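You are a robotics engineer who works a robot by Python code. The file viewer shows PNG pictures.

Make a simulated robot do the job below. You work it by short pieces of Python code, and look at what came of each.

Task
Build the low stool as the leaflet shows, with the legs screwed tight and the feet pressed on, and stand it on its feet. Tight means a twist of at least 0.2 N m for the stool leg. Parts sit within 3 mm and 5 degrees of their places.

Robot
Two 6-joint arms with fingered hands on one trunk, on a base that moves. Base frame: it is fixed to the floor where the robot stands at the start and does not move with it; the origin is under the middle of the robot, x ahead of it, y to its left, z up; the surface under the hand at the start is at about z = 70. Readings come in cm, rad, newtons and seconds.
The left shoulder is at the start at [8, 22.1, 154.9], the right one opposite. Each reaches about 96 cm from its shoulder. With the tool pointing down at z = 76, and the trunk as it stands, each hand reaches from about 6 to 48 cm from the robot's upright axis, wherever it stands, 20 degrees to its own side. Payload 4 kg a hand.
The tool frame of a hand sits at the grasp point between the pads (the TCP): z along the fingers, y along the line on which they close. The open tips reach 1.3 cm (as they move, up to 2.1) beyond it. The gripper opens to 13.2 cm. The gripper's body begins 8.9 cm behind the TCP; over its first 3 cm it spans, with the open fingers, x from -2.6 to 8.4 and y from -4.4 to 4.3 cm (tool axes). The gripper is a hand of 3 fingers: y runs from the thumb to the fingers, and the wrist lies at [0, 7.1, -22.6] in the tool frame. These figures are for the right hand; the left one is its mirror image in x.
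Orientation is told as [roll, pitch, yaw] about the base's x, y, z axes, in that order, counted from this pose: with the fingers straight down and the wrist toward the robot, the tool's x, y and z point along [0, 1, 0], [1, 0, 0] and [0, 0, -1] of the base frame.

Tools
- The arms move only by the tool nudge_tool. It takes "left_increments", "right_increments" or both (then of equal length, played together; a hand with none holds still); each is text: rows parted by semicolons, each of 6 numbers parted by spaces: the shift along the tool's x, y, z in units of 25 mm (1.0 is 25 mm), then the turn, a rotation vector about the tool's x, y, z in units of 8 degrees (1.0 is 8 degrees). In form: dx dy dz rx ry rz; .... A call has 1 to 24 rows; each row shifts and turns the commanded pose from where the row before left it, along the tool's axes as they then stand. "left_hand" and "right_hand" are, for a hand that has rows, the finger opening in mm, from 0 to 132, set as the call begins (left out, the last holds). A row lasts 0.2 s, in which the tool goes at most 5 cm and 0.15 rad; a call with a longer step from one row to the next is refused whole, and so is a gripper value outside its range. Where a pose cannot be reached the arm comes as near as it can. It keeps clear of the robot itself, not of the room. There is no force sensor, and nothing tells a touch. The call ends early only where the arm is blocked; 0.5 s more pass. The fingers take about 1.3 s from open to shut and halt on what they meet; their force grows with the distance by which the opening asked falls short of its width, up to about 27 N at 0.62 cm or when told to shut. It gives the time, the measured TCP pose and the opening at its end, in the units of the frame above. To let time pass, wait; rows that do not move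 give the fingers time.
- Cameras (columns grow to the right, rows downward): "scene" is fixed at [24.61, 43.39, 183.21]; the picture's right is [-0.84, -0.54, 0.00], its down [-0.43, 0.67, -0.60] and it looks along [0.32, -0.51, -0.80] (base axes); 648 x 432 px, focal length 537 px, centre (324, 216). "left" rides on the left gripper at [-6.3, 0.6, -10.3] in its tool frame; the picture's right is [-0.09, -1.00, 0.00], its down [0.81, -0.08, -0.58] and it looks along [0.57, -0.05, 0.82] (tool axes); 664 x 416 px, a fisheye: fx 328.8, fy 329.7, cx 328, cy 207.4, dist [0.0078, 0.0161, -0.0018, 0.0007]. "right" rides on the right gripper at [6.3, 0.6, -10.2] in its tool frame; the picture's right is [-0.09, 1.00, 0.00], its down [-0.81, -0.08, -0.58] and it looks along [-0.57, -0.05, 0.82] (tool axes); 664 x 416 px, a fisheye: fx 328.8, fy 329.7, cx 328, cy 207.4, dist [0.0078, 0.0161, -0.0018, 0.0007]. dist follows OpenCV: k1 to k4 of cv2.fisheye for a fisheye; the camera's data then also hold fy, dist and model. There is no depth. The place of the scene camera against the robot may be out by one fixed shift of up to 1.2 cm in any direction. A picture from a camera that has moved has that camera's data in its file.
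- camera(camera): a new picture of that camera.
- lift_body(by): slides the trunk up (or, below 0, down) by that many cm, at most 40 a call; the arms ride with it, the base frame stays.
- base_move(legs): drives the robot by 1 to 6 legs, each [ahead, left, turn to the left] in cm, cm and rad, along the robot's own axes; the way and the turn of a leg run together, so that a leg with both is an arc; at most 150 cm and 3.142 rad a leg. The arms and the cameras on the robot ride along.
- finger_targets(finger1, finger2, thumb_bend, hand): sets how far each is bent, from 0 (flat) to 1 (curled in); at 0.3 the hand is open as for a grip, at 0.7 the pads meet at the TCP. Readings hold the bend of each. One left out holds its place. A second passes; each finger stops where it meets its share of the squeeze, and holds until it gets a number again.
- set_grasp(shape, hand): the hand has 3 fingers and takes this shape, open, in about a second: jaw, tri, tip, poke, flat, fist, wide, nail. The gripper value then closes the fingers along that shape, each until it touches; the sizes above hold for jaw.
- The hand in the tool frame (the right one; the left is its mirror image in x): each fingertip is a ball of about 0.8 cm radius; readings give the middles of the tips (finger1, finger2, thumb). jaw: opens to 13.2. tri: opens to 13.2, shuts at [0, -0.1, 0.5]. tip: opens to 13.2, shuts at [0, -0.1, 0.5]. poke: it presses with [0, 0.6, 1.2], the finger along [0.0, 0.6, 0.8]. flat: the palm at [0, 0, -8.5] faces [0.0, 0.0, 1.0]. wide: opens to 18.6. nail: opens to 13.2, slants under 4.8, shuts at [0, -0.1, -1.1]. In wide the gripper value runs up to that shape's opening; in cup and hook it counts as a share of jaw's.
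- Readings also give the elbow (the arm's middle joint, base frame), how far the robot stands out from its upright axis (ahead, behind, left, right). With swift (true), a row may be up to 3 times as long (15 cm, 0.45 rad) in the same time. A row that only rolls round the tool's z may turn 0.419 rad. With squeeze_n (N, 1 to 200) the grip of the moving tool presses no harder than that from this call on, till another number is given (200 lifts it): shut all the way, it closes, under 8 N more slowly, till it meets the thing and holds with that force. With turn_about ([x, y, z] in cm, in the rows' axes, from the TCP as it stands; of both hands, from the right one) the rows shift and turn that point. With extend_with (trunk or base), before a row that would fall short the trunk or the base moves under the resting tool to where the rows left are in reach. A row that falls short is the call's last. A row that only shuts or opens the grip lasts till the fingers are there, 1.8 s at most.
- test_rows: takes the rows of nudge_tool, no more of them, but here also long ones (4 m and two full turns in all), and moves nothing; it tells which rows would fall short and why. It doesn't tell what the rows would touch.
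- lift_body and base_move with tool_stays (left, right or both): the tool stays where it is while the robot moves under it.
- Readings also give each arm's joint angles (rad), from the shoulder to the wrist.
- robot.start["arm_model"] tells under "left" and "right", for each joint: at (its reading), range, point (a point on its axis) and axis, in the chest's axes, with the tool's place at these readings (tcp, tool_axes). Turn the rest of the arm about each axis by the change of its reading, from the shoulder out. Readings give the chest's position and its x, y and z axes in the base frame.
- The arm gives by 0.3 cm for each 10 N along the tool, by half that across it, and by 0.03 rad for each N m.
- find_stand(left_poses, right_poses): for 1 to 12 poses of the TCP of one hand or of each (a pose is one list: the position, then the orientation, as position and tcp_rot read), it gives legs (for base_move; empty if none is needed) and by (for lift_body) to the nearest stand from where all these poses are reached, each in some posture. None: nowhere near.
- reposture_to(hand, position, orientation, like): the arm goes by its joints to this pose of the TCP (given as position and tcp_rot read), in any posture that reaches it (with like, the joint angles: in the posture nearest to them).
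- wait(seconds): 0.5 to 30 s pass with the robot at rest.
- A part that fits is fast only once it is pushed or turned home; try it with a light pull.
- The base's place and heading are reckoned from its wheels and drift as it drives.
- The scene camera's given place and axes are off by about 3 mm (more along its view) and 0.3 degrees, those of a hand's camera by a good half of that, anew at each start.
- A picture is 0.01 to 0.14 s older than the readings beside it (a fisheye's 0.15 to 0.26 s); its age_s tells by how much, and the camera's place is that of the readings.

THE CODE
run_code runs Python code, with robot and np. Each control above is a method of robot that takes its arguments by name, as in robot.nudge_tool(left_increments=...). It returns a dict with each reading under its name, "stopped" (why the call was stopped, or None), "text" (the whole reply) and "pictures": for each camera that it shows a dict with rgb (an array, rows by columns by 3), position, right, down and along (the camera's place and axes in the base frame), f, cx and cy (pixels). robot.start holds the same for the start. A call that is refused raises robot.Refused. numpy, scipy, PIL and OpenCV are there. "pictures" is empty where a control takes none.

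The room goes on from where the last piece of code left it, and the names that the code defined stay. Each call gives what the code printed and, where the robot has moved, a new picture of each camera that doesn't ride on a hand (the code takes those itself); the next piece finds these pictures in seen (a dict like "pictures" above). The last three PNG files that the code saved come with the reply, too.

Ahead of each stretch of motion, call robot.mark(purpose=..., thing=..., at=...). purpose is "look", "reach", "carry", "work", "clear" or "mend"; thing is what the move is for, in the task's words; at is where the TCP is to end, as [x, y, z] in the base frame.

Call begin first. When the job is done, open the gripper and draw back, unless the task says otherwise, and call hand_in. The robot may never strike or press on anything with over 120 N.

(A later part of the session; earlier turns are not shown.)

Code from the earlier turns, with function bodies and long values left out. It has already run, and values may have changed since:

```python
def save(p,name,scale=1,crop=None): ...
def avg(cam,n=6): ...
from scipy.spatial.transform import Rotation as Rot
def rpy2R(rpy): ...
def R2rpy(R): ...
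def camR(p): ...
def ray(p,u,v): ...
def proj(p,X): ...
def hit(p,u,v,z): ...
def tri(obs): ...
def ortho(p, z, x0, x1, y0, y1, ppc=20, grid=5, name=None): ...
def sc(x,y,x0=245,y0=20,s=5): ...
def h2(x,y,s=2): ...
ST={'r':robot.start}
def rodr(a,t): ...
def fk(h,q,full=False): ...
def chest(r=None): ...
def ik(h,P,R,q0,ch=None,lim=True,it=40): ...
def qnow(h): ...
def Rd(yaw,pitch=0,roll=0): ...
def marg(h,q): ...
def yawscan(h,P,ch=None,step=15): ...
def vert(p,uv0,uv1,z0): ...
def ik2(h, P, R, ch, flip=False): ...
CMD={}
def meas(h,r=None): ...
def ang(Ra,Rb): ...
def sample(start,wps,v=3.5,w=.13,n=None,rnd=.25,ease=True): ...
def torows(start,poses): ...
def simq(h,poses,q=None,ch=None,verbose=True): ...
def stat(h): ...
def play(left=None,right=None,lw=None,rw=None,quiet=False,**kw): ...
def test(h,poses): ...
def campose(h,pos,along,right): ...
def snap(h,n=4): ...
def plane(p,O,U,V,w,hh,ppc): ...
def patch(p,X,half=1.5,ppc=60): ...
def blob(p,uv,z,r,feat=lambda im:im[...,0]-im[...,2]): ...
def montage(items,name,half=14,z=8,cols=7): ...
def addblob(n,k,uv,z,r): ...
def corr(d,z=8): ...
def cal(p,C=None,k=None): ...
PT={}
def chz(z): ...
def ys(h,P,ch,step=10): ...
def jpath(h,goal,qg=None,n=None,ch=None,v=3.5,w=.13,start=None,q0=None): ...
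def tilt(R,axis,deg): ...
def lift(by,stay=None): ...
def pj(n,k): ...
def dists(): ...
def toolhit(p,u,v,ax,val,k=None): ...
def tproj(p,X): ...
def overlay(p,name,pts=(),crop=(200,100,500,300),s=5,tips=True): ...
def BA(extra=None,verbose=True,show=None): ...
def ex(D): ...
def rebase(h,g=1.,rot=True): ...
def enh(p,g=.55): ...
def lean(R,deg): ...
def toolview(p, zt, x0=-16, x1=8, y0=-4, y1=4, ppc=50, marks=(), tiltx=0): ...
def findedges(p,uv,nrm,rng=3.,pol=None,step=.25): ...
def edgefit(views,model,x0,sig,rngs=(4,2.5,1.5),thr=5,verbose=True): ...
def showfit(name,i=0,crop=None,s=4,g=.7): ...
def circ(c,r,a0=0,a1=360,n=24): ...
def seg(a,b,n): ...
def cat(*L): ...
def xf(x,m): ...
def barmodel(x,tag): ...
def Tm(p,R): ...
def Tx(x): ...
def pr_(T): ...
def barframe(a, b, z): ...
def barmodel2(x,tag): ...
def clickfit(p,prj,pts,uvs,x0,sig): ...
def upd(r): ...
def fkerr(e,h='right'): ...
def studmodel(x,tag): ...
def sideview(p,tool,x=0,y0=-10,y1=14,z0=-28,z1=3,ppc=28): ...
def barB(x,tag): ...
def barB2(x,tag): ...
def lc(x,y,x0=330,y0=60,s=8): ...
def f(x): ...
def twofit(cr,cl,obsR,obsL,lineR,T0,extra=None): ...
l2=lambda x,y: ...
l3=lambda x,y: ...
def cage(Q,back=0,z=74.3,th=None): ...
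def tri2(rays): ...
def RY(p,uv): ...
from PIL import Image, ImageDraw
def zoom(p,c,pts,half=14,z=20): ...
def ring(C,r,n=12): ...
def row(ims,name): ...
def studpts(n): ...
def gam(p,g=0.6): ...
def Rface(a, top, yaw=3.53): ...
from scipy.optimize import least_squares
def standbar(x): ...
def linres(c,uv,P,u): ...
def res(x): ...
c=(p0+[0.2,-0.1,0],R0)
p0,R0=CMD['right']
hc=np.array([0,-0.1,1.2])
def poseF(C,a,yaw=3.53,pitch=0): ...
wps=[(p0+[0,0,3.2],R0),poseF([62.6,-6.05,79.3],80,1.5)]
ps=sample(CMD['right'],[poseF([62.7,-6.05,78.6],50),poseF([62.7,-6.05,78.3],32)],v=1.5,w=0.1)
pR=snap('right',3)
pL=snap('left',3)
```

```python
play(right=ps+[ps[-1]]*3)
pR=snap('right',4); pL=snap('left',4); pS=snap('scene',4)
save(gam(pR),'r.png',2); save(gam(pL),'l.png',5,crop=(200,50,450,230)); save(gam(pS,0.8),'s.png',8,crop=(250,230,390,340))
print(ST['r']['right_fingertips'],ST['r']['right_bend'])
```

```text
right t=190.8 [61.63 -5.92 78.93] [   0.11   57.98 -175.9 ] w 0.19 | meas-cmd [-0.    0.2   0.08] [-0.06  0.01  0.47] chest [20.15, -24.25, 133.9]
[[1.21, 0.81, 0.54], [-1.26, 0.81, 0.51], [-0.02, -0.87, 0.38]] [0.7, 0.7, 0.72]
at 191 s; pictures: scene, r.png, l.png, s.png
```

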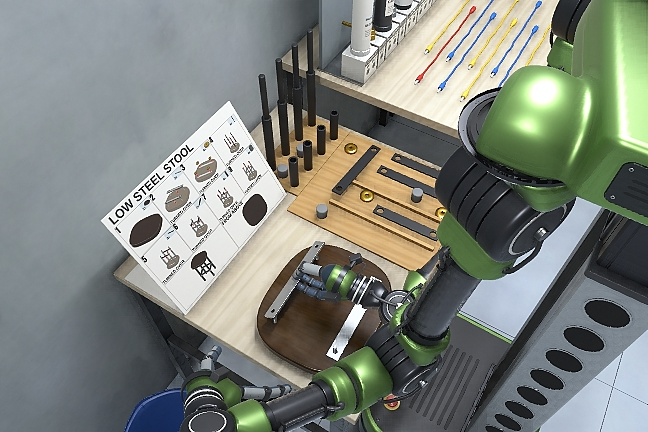

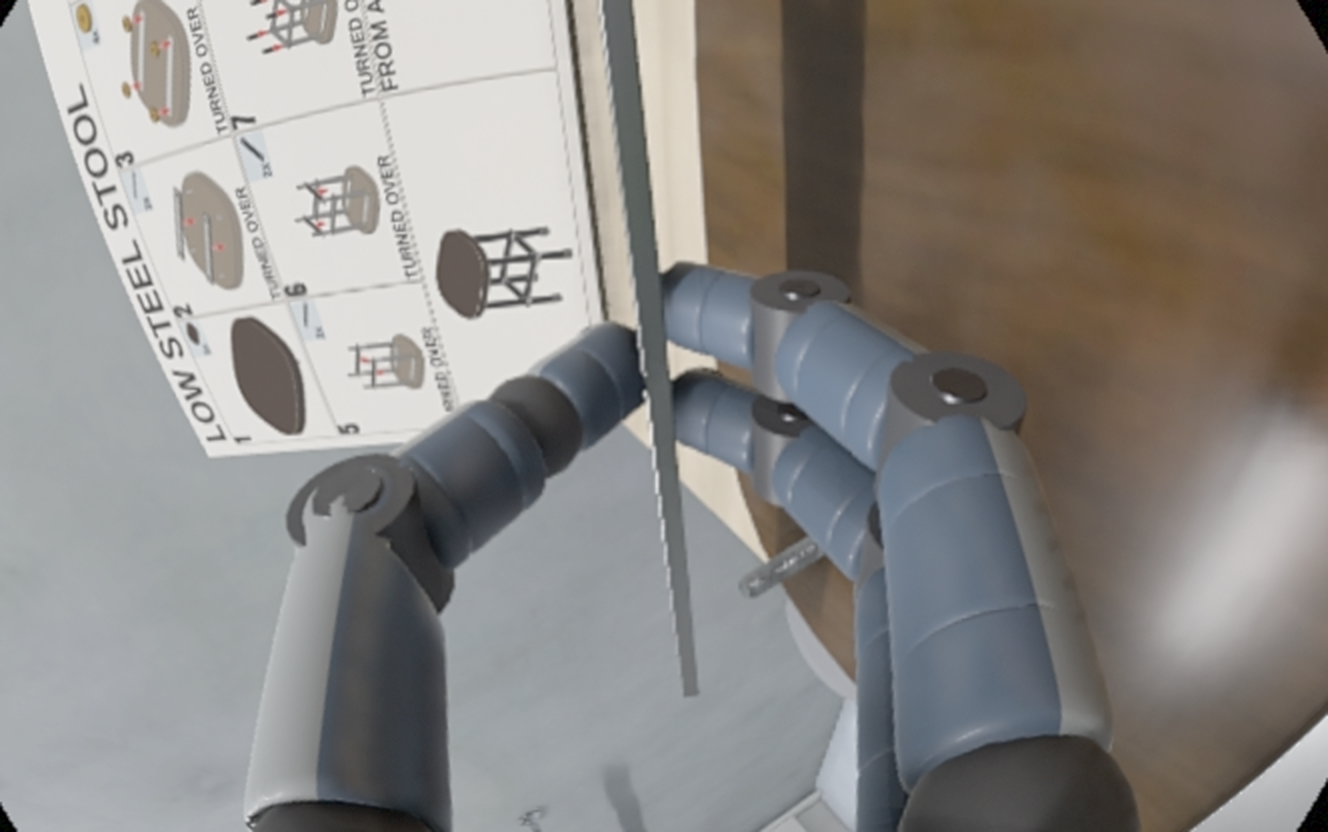

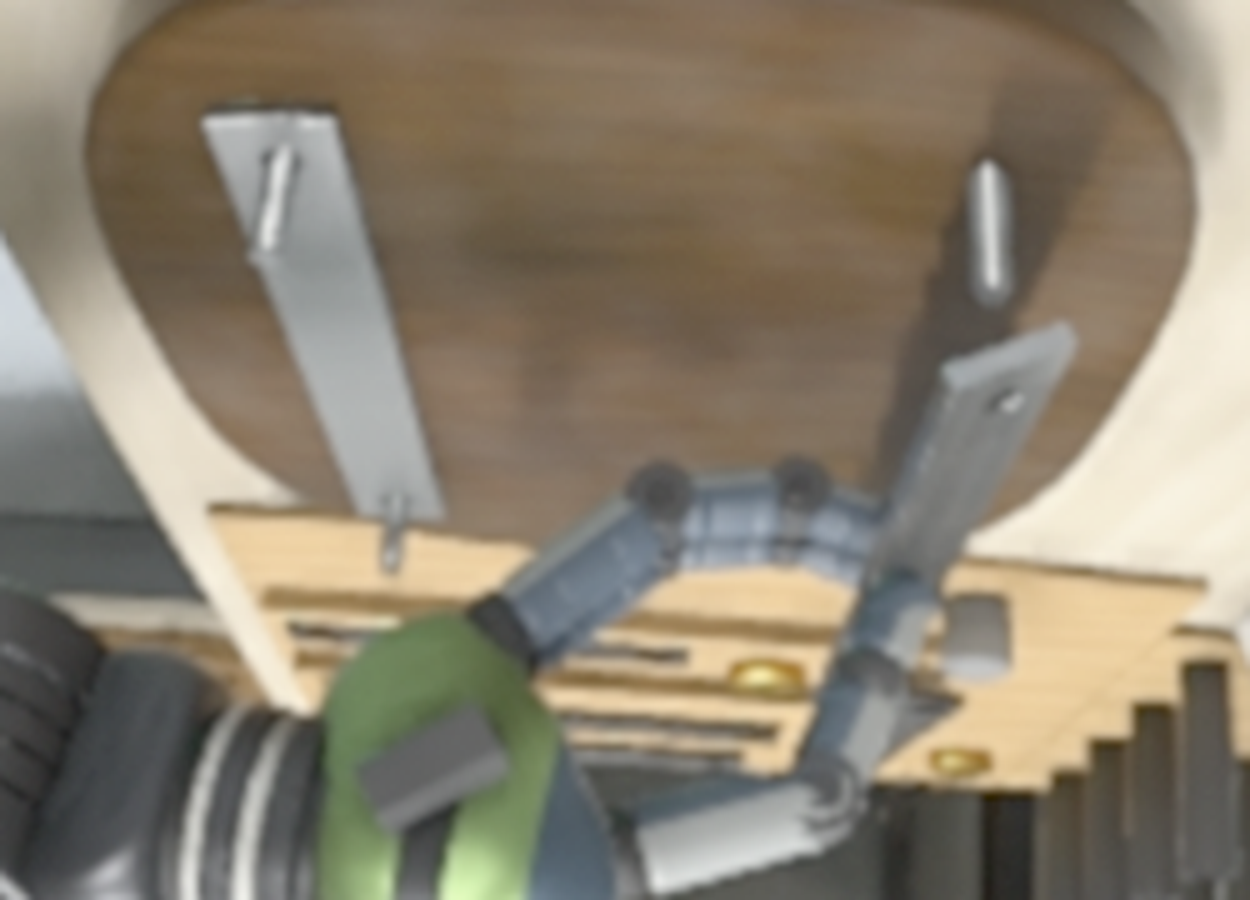

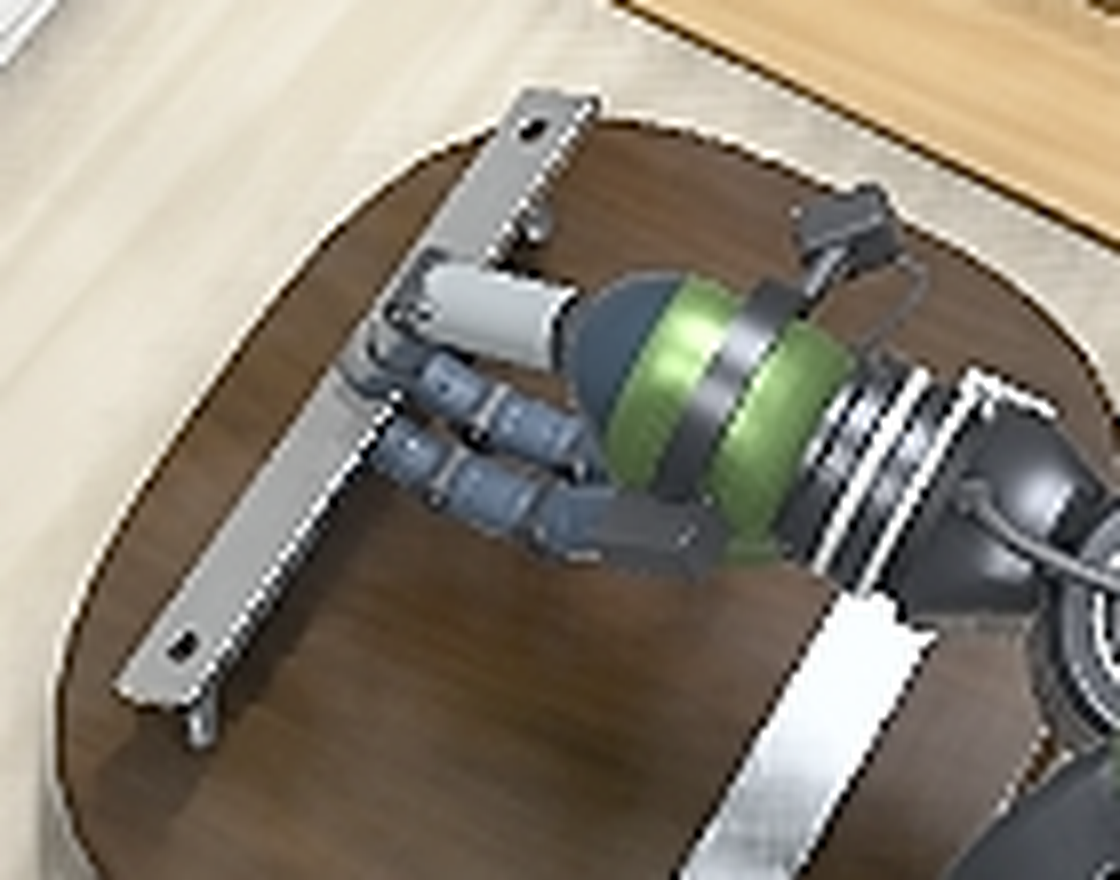

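```python
def barT(x,T0):
    T=T0.copy(); T[:3,:3]=T0[:3,:3]@Rot.from_rotvec(x[3:6]).as_matrix(); T[:3,3]=T0[:3,3]+T0[:3,:3]@x[:3]; return T
# bar frame in tool: bx = tool x (toward near end), by = tool z (toward low edge), bz = -tool y (top face normal)
Btool=np.eye(4); Btool[:3,:3]=np.c_[[1,0,0],[0,0,1],[0,-1,0]]; Btool[:3,3]=[0,-0.1,1.2]
print(np.linalg.det(Btool[:3,:3]))
def barpts(T,n=10,L=22,Wd=2.8,th=0.4,hs=9.5,hr=0.5):
    P=[]
    for sx in (-1,1):
        for sy in (-1,1):
            for sz in (-1,1): P.append([sx*L/2,sy*Wd/2,sz*th/2])
        for a in np.linspace(0,2*np.pi,n,endpoint=False): P.append([sx*hs+hr*np.cos(a),hr*np.sin(a),th/2])
    return (T[:3,:3]@np.array(P).T).T+T[:3,3]
def zoomc(p,c,ctr,pts,half=14,z=20,g=0.7):
    return zoom(gam(p,g),c,[ctr]+list(pts),half,z)
cr=cal(pR); cl=cal(pL,k='L3'); cs=cal(pS)
Tt=Tm(*meas('right')); TB=Tt@Btool
def showbar(TB,name='z.png'):
    P=list(barpts(TB)); f=(TB@[-9.5,0,0.2,1])[:3]; nr=(TB@[9.5,0,0.2,1])[:3]
    S=lambda n:[PT[n]]+ring(PT[n]-[0,0,0.1],0.4,8)+ring(np.r_[PT[n][:2],73.02],0.4,8)
    a=[zoomc(pS,cs,f,P+S('s4'),15,16),zoomc(pS,cs,nr,P+S('s2'),15,16),zoomc(pR,cr,f,P+S('s4'),40,6)]
    b=[zoomc(pL,cl,(f+PT['s4'])/2-[0,0,0.8],P+S('s4'),40,9),zoomc(pL,cl,nr,P+S('s2'),24,10),zoomc(pL,cl,PT['s3'],S('s3'),24,10)]
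    row(a,name); row(b,'z2.png')
showbar(TB)
print(TB)
```

```text
1.0
[[ 0.07  0.85  0.53 62.7 ]
 [-1.    0.06  0.04 -5.85]
 [ 0.   -0.53  0.85 78.38]
 [ 0.    0.    0.    1.  ]]
at 191 s; pictures: z.png, z2.png
```

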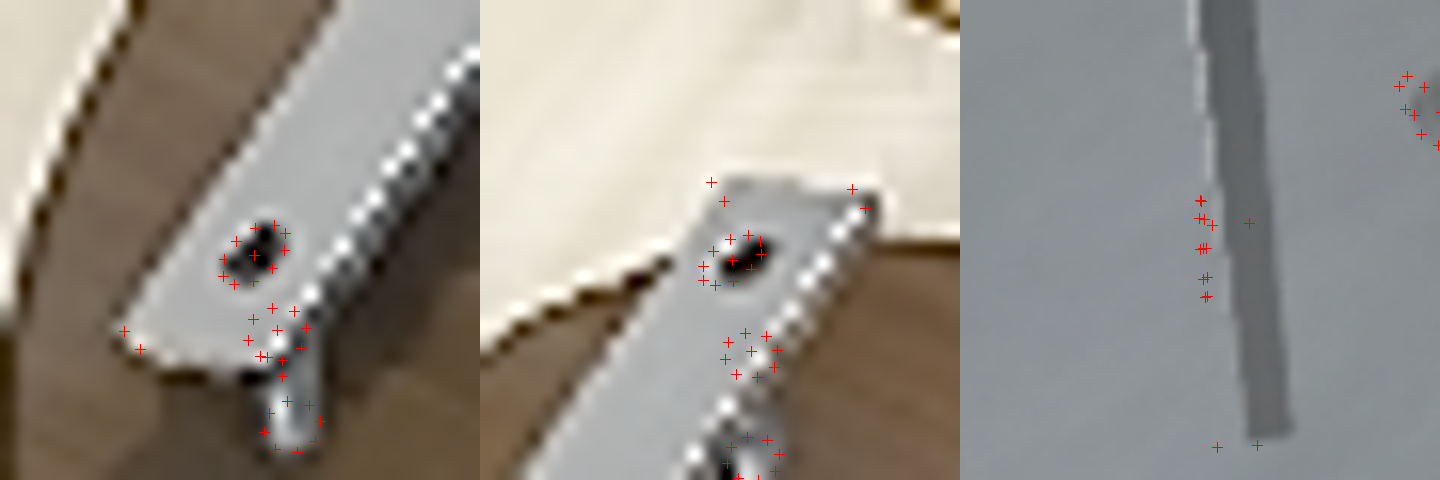

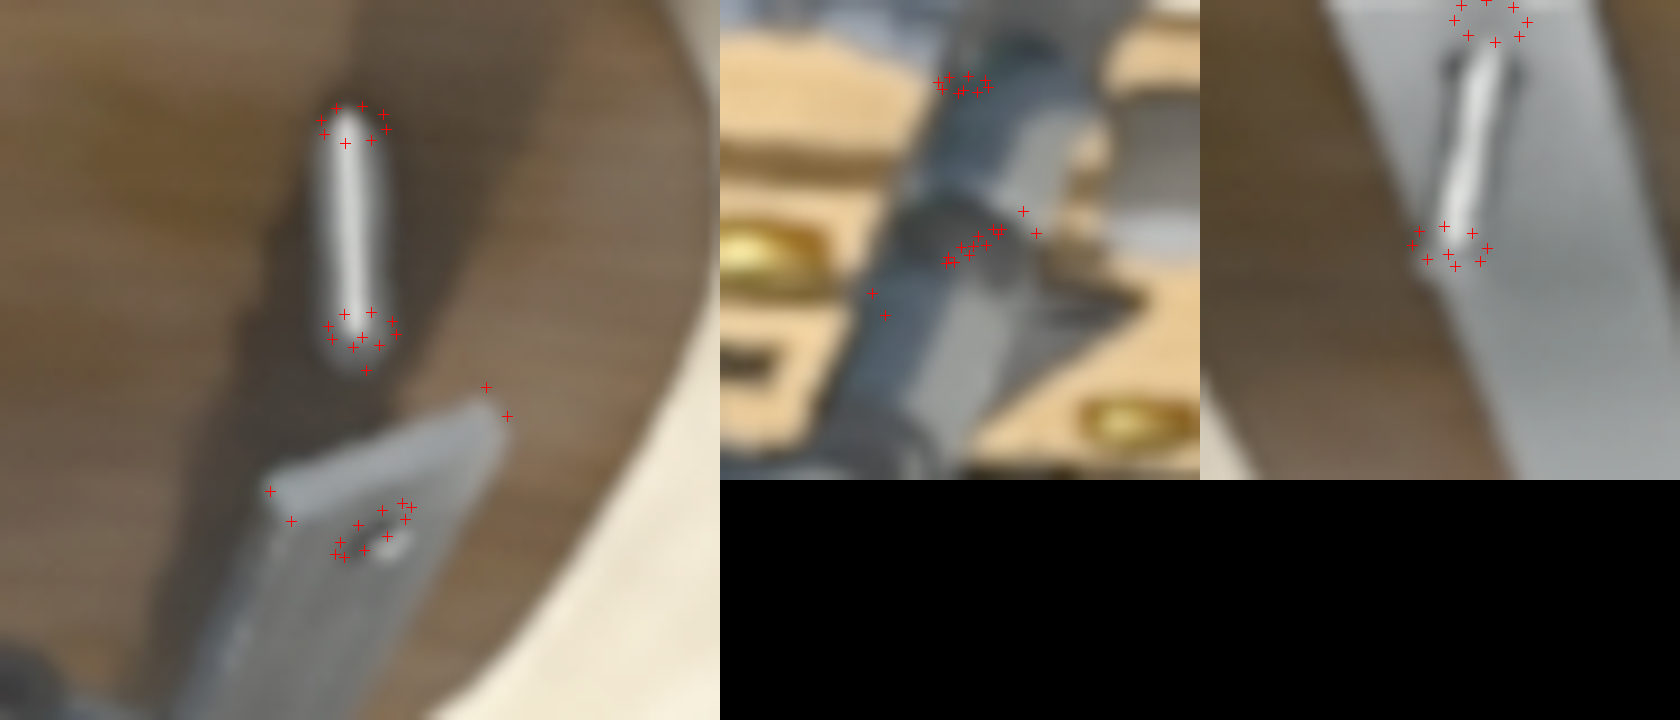

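```python
def zc(c,ctr,half,z,X_,Y_):
    uv=np.array(proj(c,ctr)); return np.array([int(uv[0])-half+X_/z-0.5,int(uv[1])-half+Y_/z-0.5])
f=(TB@[-9.5,0,0.2,1])[:3]; nr=(TB@[9.5,0,0.2,1])[:3]; lctr=(f+PT['s4'])/2-[0,0,0.8]
dl=np.array([-6,5])/9
obs=[(cs,[-9.5,0,0.2],zc(cs,f,15,16,254,255),0.2),(cs,[-11,1.4,0.2],zc(cs,f,15,16,113,328),0.5),
     (cs,[9.5,0,0.2],zc(cs,nr,15,16,745-480,261),0.2),(cs,[11,1.4,0.2],zc(cs,nr,15,16,722-480,178),0.5),(cs,[11,-1.4,0.2],zc(cs,nr,15,16,876-480,192),0.5),
     (cl,[-11,-1.4,-0.2],zc(cl,lctr,40,9,268,477)-dl,0.6),(cl,[-11,-1.4,0.2],zc(cl,lctr,40,9,282,508)-dl,0.6),(cl,[-11,1.4,-0.2],zc(cl,lctr,40,9,492,398)-dl,0.6),(cl,[-11,1.4,0.2],zc(cl,lctr,40,9,510,436)-dl,0.6),
     (cr,[-11,-1.4,0.2],zc(cr,f,40,6,1248-960,442),1.5),(cr,[-11,-1.4,-0.2],zc(cr,f,40,6,1294-960,434),1.5)]
lines=[(cr,[0,-1.4,0.2],h2(*q),0.1) for q in [(605,0),(630,220),(657,470)]]+[(cr,[0,-1.4,-0.2],h2(*q),0.1) for q in [(632,0),(657,220),(678,470)]]
def fitT(T0,obs,lines=(),sig=(0.5,0.5,0.5,0.3,0.1,0.1)):
    def rs(x):
        T=barT(x,T0); r=[]
        for c,P,uv,sg in obs: r+=list((np.array(proj(c,(T@np.r_[P,1])[:3]))-uv)/sg)
        for c,P,uv,sg in lines: r.append(linres(c,uv,(T@np.r_[P,1])[:3],T[:3,0])/sg)
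        return np.r_[r,x/np.array(sig)]
    s=least_squares(rs,np.zeros(6)); return barT(s.x,T0),s
T1,s=fitT(TB,obs,lines); print(s.x[:3],np.degrees(s.x[3:]),np.round(s.fun,1))
print('far',T1@[-9.5,0,0,1],'near',T1@[9.5,0,0,1],'roll',np.degrees(np.arcsin(-T1[2,1])))
Btool=np.linalg.inv(Tt)@T1; print(Btool)
for q in [(660,461),(800,457),(660,492),(800,487)]:
    o,d=RY(cl,np.array(lc(*q,200,50,5))-dl); t=(-4.0-o[1])/d[1]; Xk=o+t*d; print(Xk,(np.linalg.inv(Tt)@np.r_[Xk,1])[:3])
showbar(T1)
```

```text
[ 0.06 -0.   -0.1 ] [ 7.95  0.15 -0.61] [ 0.8 -0.3  0.8 -1.   0.1  0.9 -0.2 -0.2 -0.6  1.4 -0.9 -0.7 -0.6 -0.5  0.6  0.5  0.3 -0.7 -0.5 -0.7 -1.2 -0.6 -0.5 -0.5 -0.3 -0.3 -0.8 -0.5  0.1 -0.  -0.2
  0.5  0.  -0.1]
far [62.08  3.57 78.26  1.  ] near [ 63.21 -15.4   78.33   1.  ] roll 24.060842764607546
[[ 1.    0.01  0.    0.06]
 [ 0.   -0.14 -0.99  0.  ]
 [-0.01  0.99 -0.14  1.2 ]
 [ 0.    0.    0.    1.  ]]
[55.96 -4.   77.15] [-2.31  4.43 -3.74]
[59.32 -4.   76.73] [-2.08  3.01 -0.67]
[56.   -4.   77.96] [-2.31  3.73 -4.13]
[59.34 -4.   77.52] [-2.08  2.33 -1.08]
at 191 s; pictures: z.png, z2.png
```

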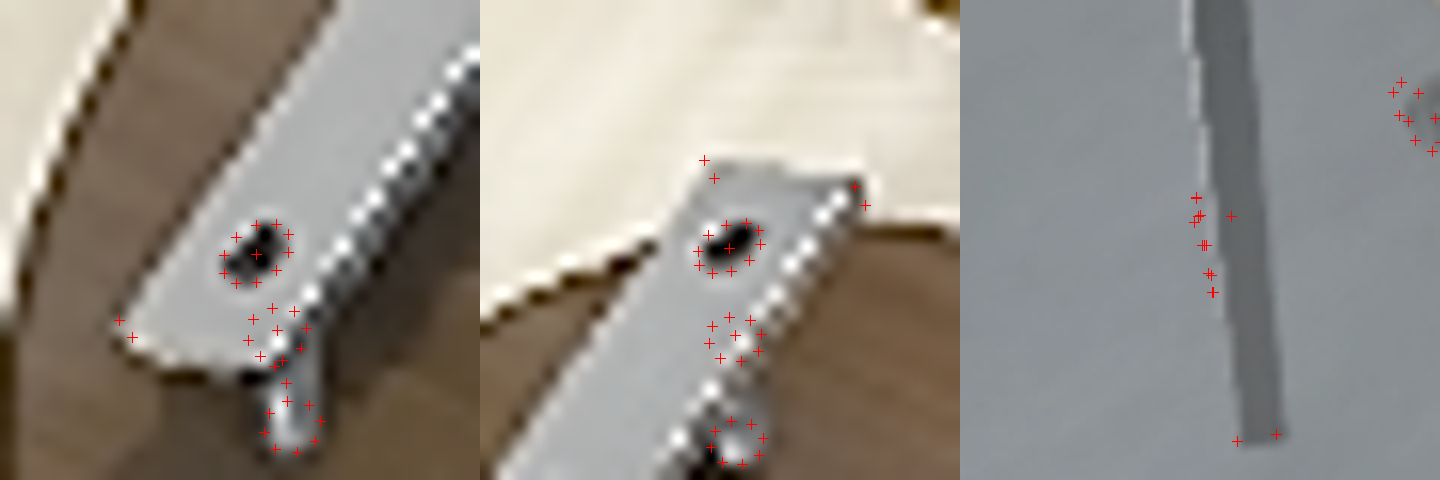

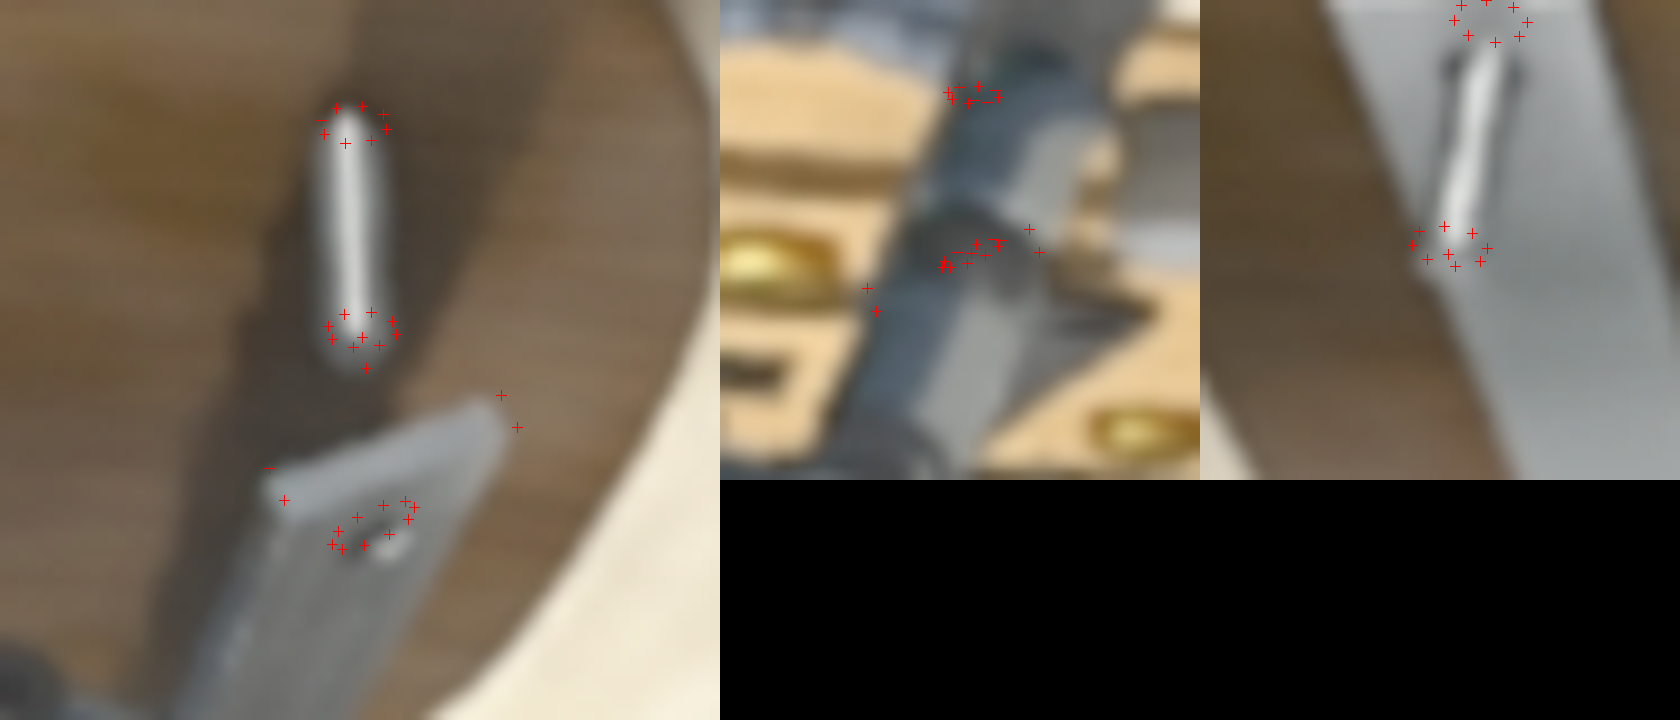

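```python
o=fk('right',qnow('right'),full=True)
print(type(o),len(o))
for v in o: print(np.round(np.array(v),2) if not isinstance(v,list) else [np.round(np.array(w),2) for w in v])
save(gam(pL),'l.png',4,crop=(80,60,400,330))
im=sideview(cl,meas('right'),x=0,y0=-8,y1=16,z0=-32,z1=3,ppc=28); Image.fromarray(im).save('a.png')
```

```text
<class 'tuple'> 4
[ 41.22  18.51 -54.79]
[[ 0.07 -0.53  0.85]
 [-1.   -0.04  0.06]
 [ 0.   -0.85 -0.53]]
[[  7.49 -21.9   10.42]
 [  7.52 -21.91   0.06]
 [  9.79 -14.1  -36.74]
 [ 12.38  -4.79 -43.14]
 [ 18.38  16.92 -48.91]
 [ 25.29  17.4  -47.91]]
[[ 0.   -0.   -1.  ]
 [ 0.96 -0.27  0.  ]
 [ 0.96 -0.27  0.  ]
 [ 0.26  0.93 -0.25]
 [-0.16  0.29  0.94]
 [ 0.99  0.07  0.14]]
at 191 s; pictures: l.png, a.png
```

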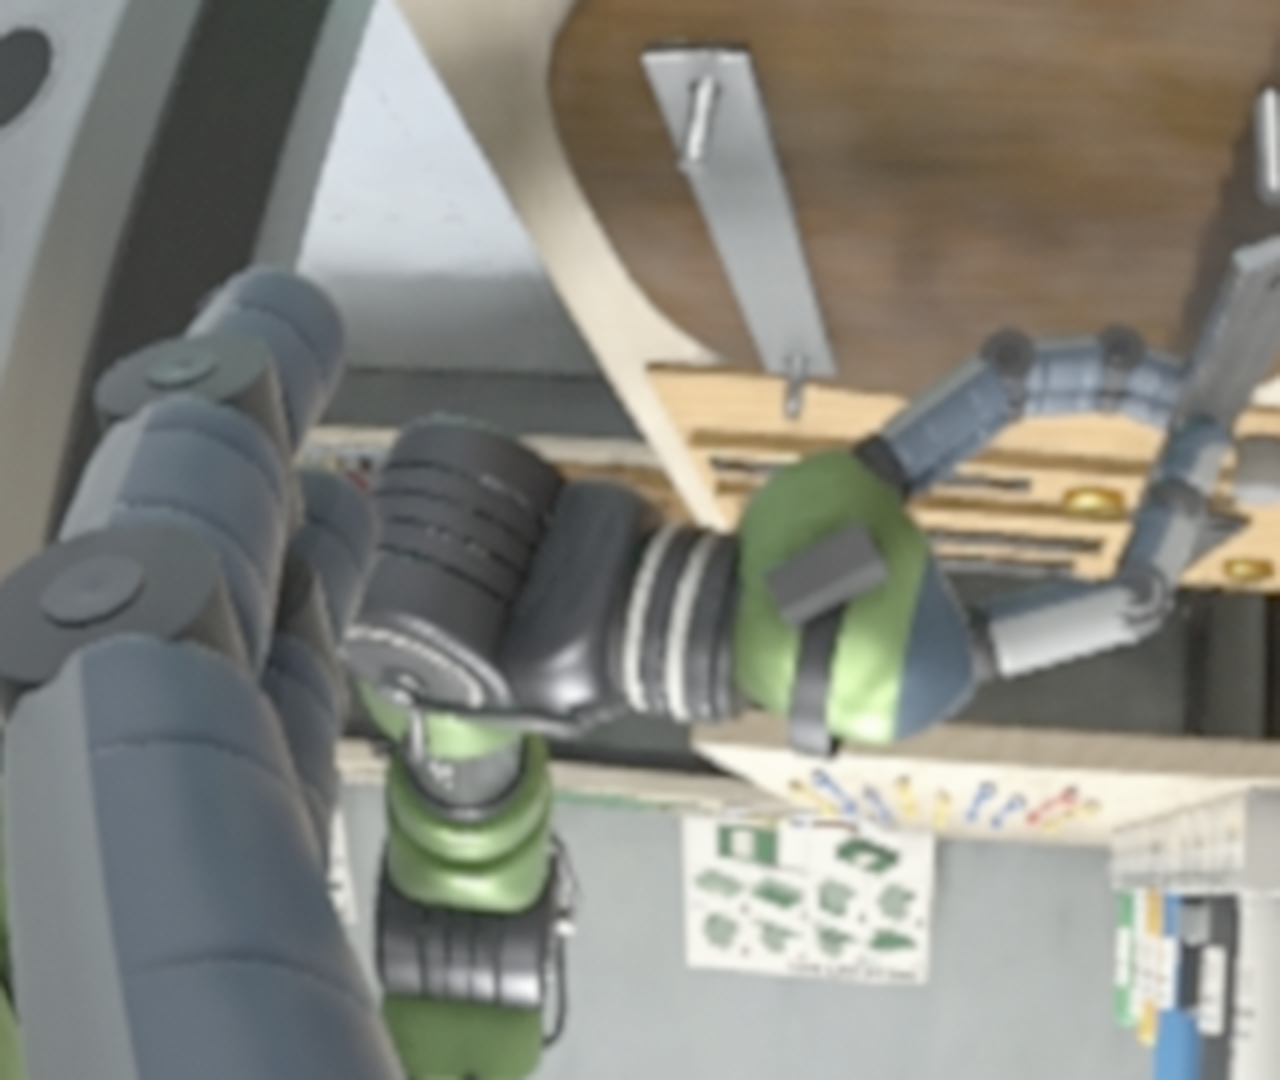

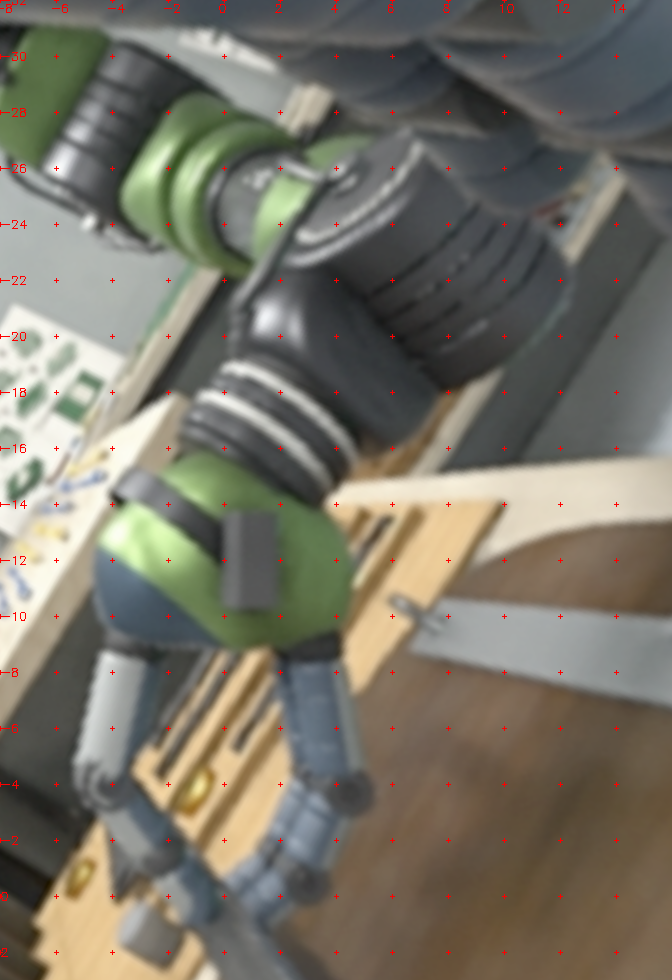

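```python
def barTarget(z,roll,dx=0,dy=0,dyaw=0,pitch=0):
    bx=PT['s2']-PT['s4']; bx[2]=0; bx/=np.linalg.norm(bx)
    by=np.cross([0,0,1],bx); R=np.c_[bx,by,[0,0,1]]
    R=Rot.from_euler('z',dyaw,degrees=True).as_matrix()@R@Rot.from_euler('y',pitch,degrees=True).as_matrix()@Rot.from_euler('x',-roll,degrees=True).as_matrix()
    C=(PT['s2']+PT['s4'])/2; return Tm(np.array([C[0]+dx,C[1]+dy,z]),R)
def toolfor(TBt): return pr_(TBt@np.linalg.inv(Btool))
rebase('right')
g1=toolfor(barTarget(77.8,14.5)); g2=toolfor(barTarget(76.8,14.5))
print(g2[0],np.degrees(np.arcsin(-g2[1][2,2])))
robot.mark(purpose='carry',thing='steel bar',at=[float(v) for v in g2[0]])
ps=sample(CMD['right'],[g1],v=0.5,w=0.05)+sample(g1,[g2],v=0.3)
print(test('right',ps))
play(right=ps+[ps[-1]]*3)
def look3(n=4):
    global pR,pL,pS,cr,cl,cs,Tt,TB
    pR=snap('right',n); pL=snap('left',n); pS=snap('scene',n+2)
    cr=cal(pR); cl=cal(pL,k='L3'); cs=cal(pS); Tt=Tm(*meas('right')); TB=Tt@Btool
    print('far',np.round((TB@[-9.5,0,0,1])[:3]-PT['s4'],2),'near',np.round((TB@[9.5,0,0,1])[:3]-PT['s2'],2),'roll',round(np.degrees(np.arcsin(-TB[2,1])),1))
look3(); showbar(TB)
```

```text
[61.62 -6.07 77.26] 22.45382297321178
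every row is in reach
right fingertips at the last pose, as now bent (base frame): [[61.8, -7.3, 76.4], [61.6, -4.9, 76.4], [62.1, -6.1, 77.9]]
None
right t=193.4 [61.57 -6.1  77.26] [  -0.23   67.27 -176.24] w 0.12 | meas-cmd [-0.05 -0.03  0.  ] [ 0.01  0.28 -0.17] chest [20.15, -24.25, 133.9]
far [-0.02 -0.04  0.83] near [-0.08 -0.02  0.81] roll 14.8
at 193 s; pictures: scene, z.png, z2.png
```

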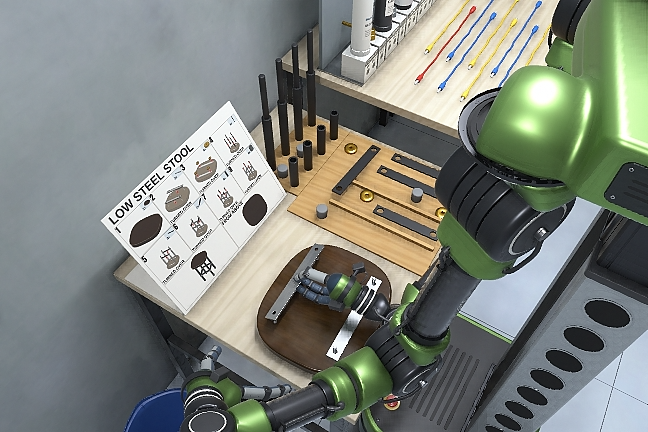

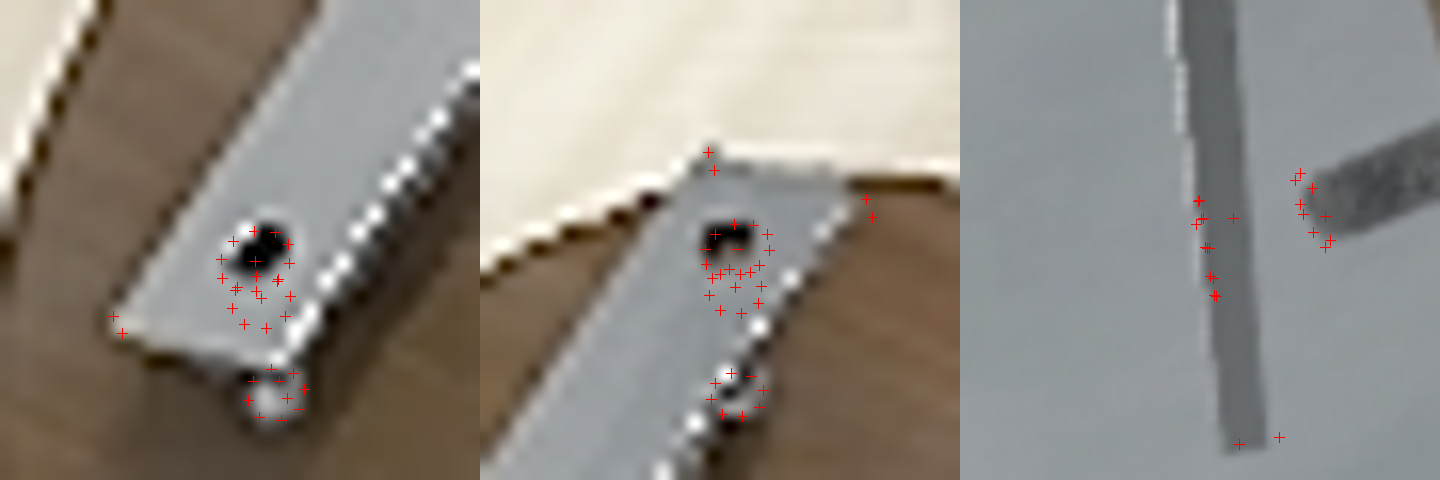

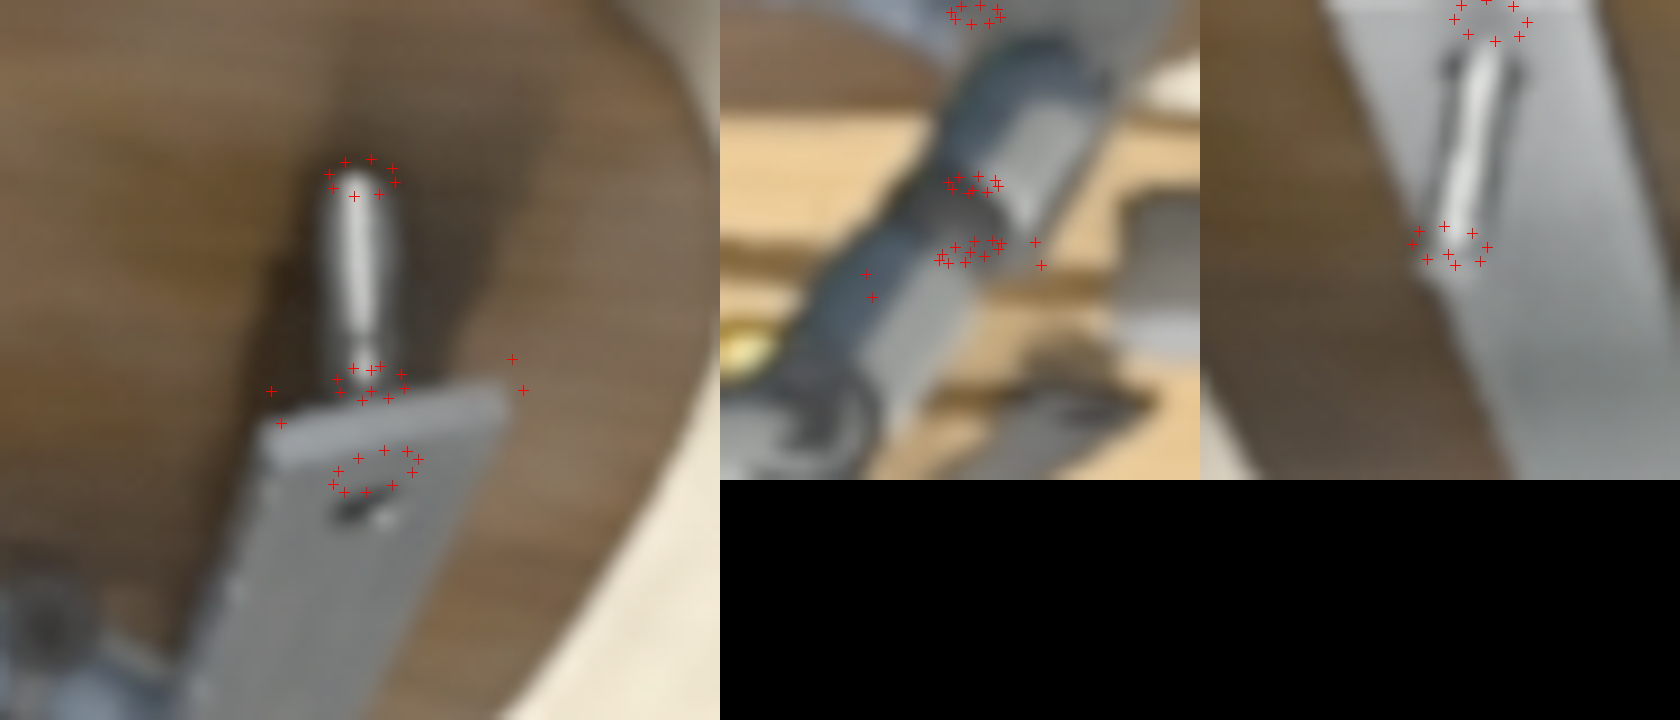

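```python
f=(TB@[-9.5,0,0.2,1])[:3]; nr=(TB@[9.5,0,0.2,1])[:3]; lctr=(f+PT['s4'])/2-[0,0,0.8]
obs=[(cs,[-9.5,0,0.2],zc(cs,f,15,16,258,252),0.2),(cs,[-11,1.4,0.2],zc(cs,f,15,16,110,320),0.5),
     (cs,[9.5,0,0.2],zc(cs,nr,15,16,731-480,248),0.3),(cs,[11,1.4,0.2],zc(cs,nr,15,16,712-480,152),0.5),(cs,[11,-1.4,0.2],zc(cs,nr,15,16,860-480,185),0.7),
     (cl,[-11,-1.4,-0.2],zc(cl,lctr,40,9,262,430)-dl,0.6),(cl,[-11,-1.4,0.2],zc(cl,lctr,40,9,273,465)-dl,0.6),(cl,[-11,1.4,-0.2],zc(cl,lctr,40,9,503,385)-dl,0.6),(cl,[-11,1.4,0.2],zc(cl,lctr,40,9,513,418)-dl,0.6),
     (cl,[-9.5,0,0.2],zc(cl,lctr,40,9,367,509)-dl,0.6),
     (cr,[-11,-1.4,0.2],zc(cr,f,40,6,1222-960,455),1.5),(cr,[-11,-1.4,-0.2],zc(cr,f,40,6,1267-960,449),1.5)]
T1,s=fitT(TB,obs,()); print(s.x[:3],np.degrees(s.x[3:]),np.round(s.fun,1))
print('far',(T1@[-9.5,0,0,1])[:3]-PT['s4'],'near',(T1@[9.5,0,0,1])[:3]-PT['s2'],'roll',np.degrees(np.arcsin(-T1[2,1])))
save(gam(pR),'r.png',2); save(gam(pL),'l.png',5,crop=(200,50,450,230)); 
pS=snap('scene',16); row([zoomc(pS,cs,f,[],10,32,1.0),zoomc(pS,cs,nr,[],10,32,1.0)],'z.png')
```

```text
[ 0.04 -0.01  0.14] [-1.54  0.76  0.6 ] [-0.1 -0.6  0.8 -1.5  0.5 -0.4 -1.   0.   0.2  0.8 -0.2 -0.7 -0.3 -1.2 -0.3  0.2  0.  -0.1 -0.1 -1.6 -1.4  0.3 -1.9  0.3  0.1 -0.   0.3 -0.1  0.1  0.1]
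far [-0.06 -0.08  1.12] near [ 0.01 -0.06  0.8 ] roll 16.318838956317705
at 193 s; pictures: r.png, l.png, z.png
```

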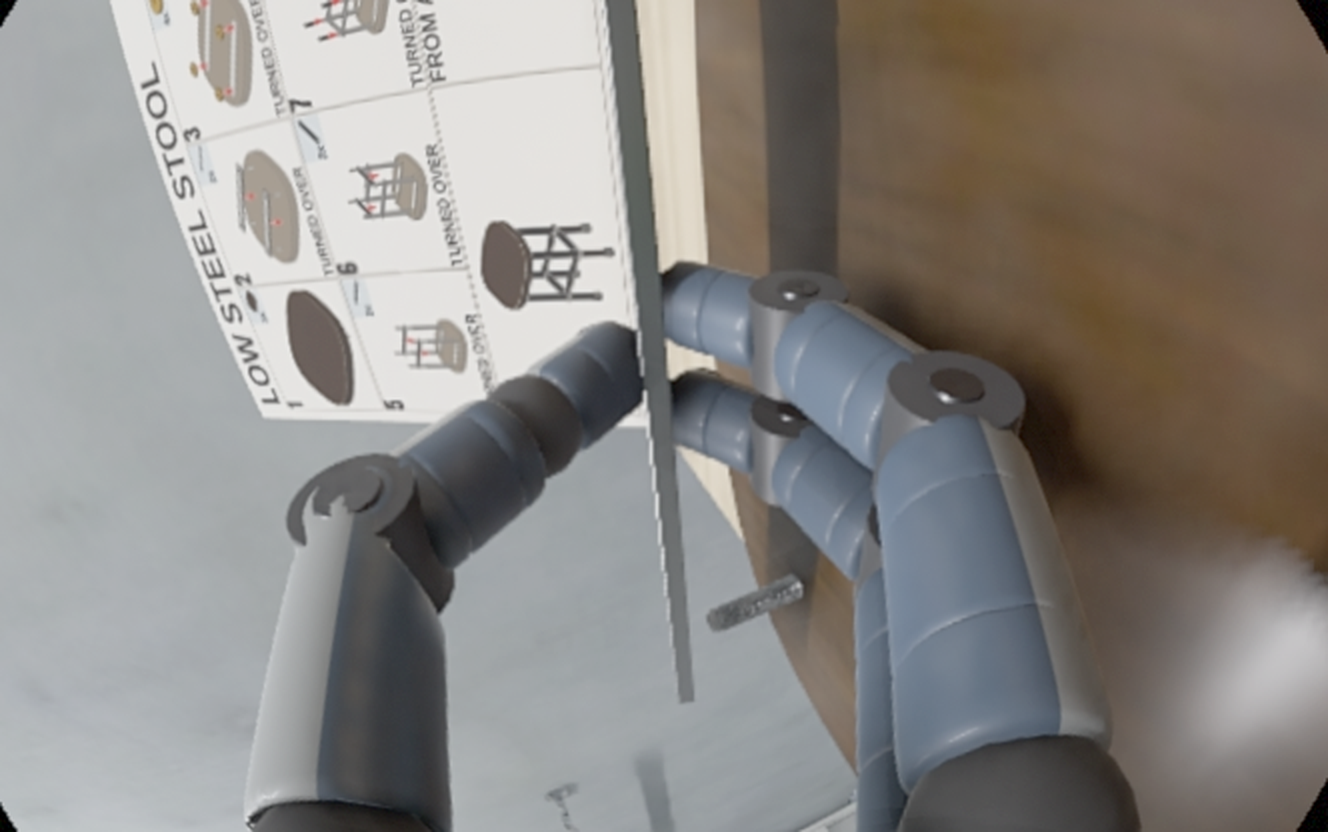

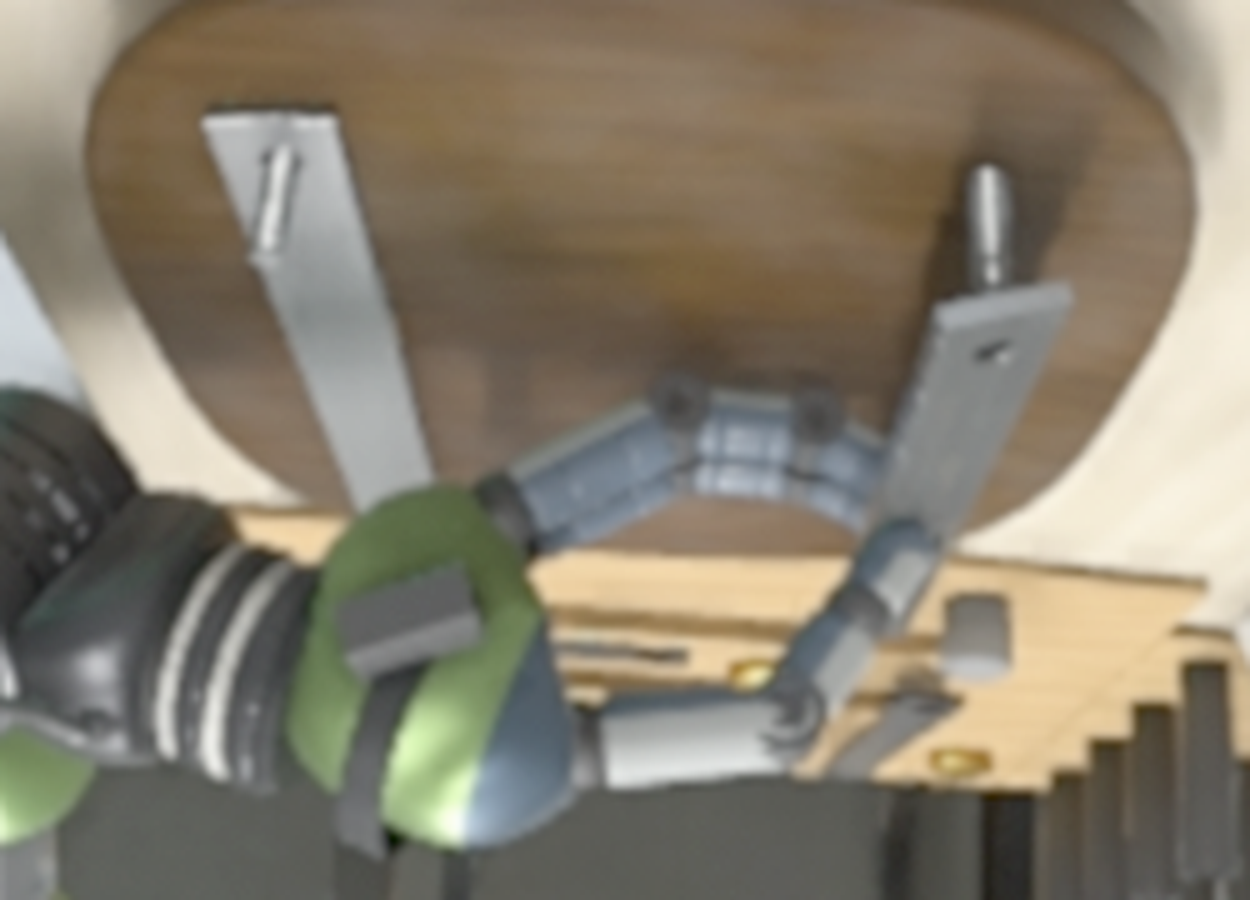

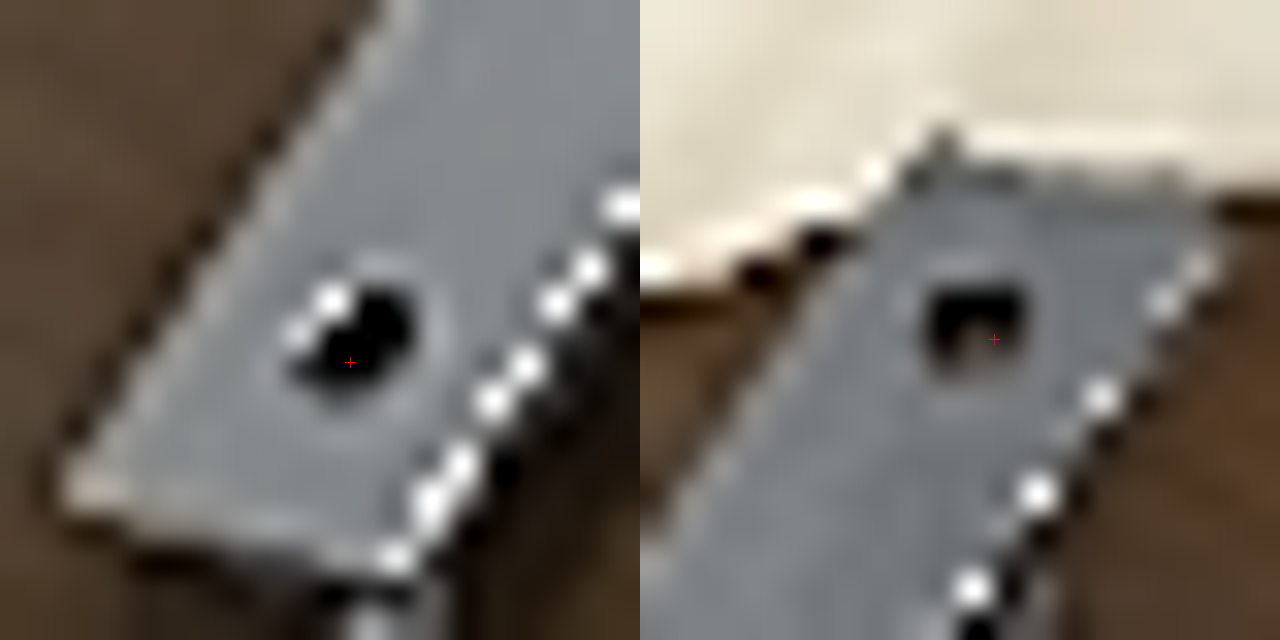

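```python
Btool=np.linalg.inv(Tt)@T1
def relmove(TBnow,TBgoal):
    D=TBgoal@np.linalg.inv(TBnow)
    Tc=Tm(*CMD['right']); Tmv=Tm(*meas('right')); Tn=D@Tmv
    return (Tc[:3,3]+Tn[:3,3]-Tmv[:3,3], D[:3,:3]@Tc[:3,:3])
g=relmove(T1,barTarget(76.42,15.3,dx=0.03))
print(g[0]-CMD['right'][0])
ps=sample(CMD['right'],[g],v=0.2,w=0.01)
play(right=ps+[ps[-1]]*3)
look3(); showbar(TB)
```

```text
[ 0.05  0.08 -0.53]
right t=194.9 [61.68 -6.12 76.58] [   1.83   68.3  -174.29] w 0.12 | meas-cmd [ 0.01 -0.13 -0.15] [0.18 0.27 0.07] chest [20.15, -24.24, 133.9]
far [ 0.05 -0.11  0.33] near [ 0.13 -0.08  0.26] roll 15.3
at 195 s; pictures: scene, z.png, z2.png
```

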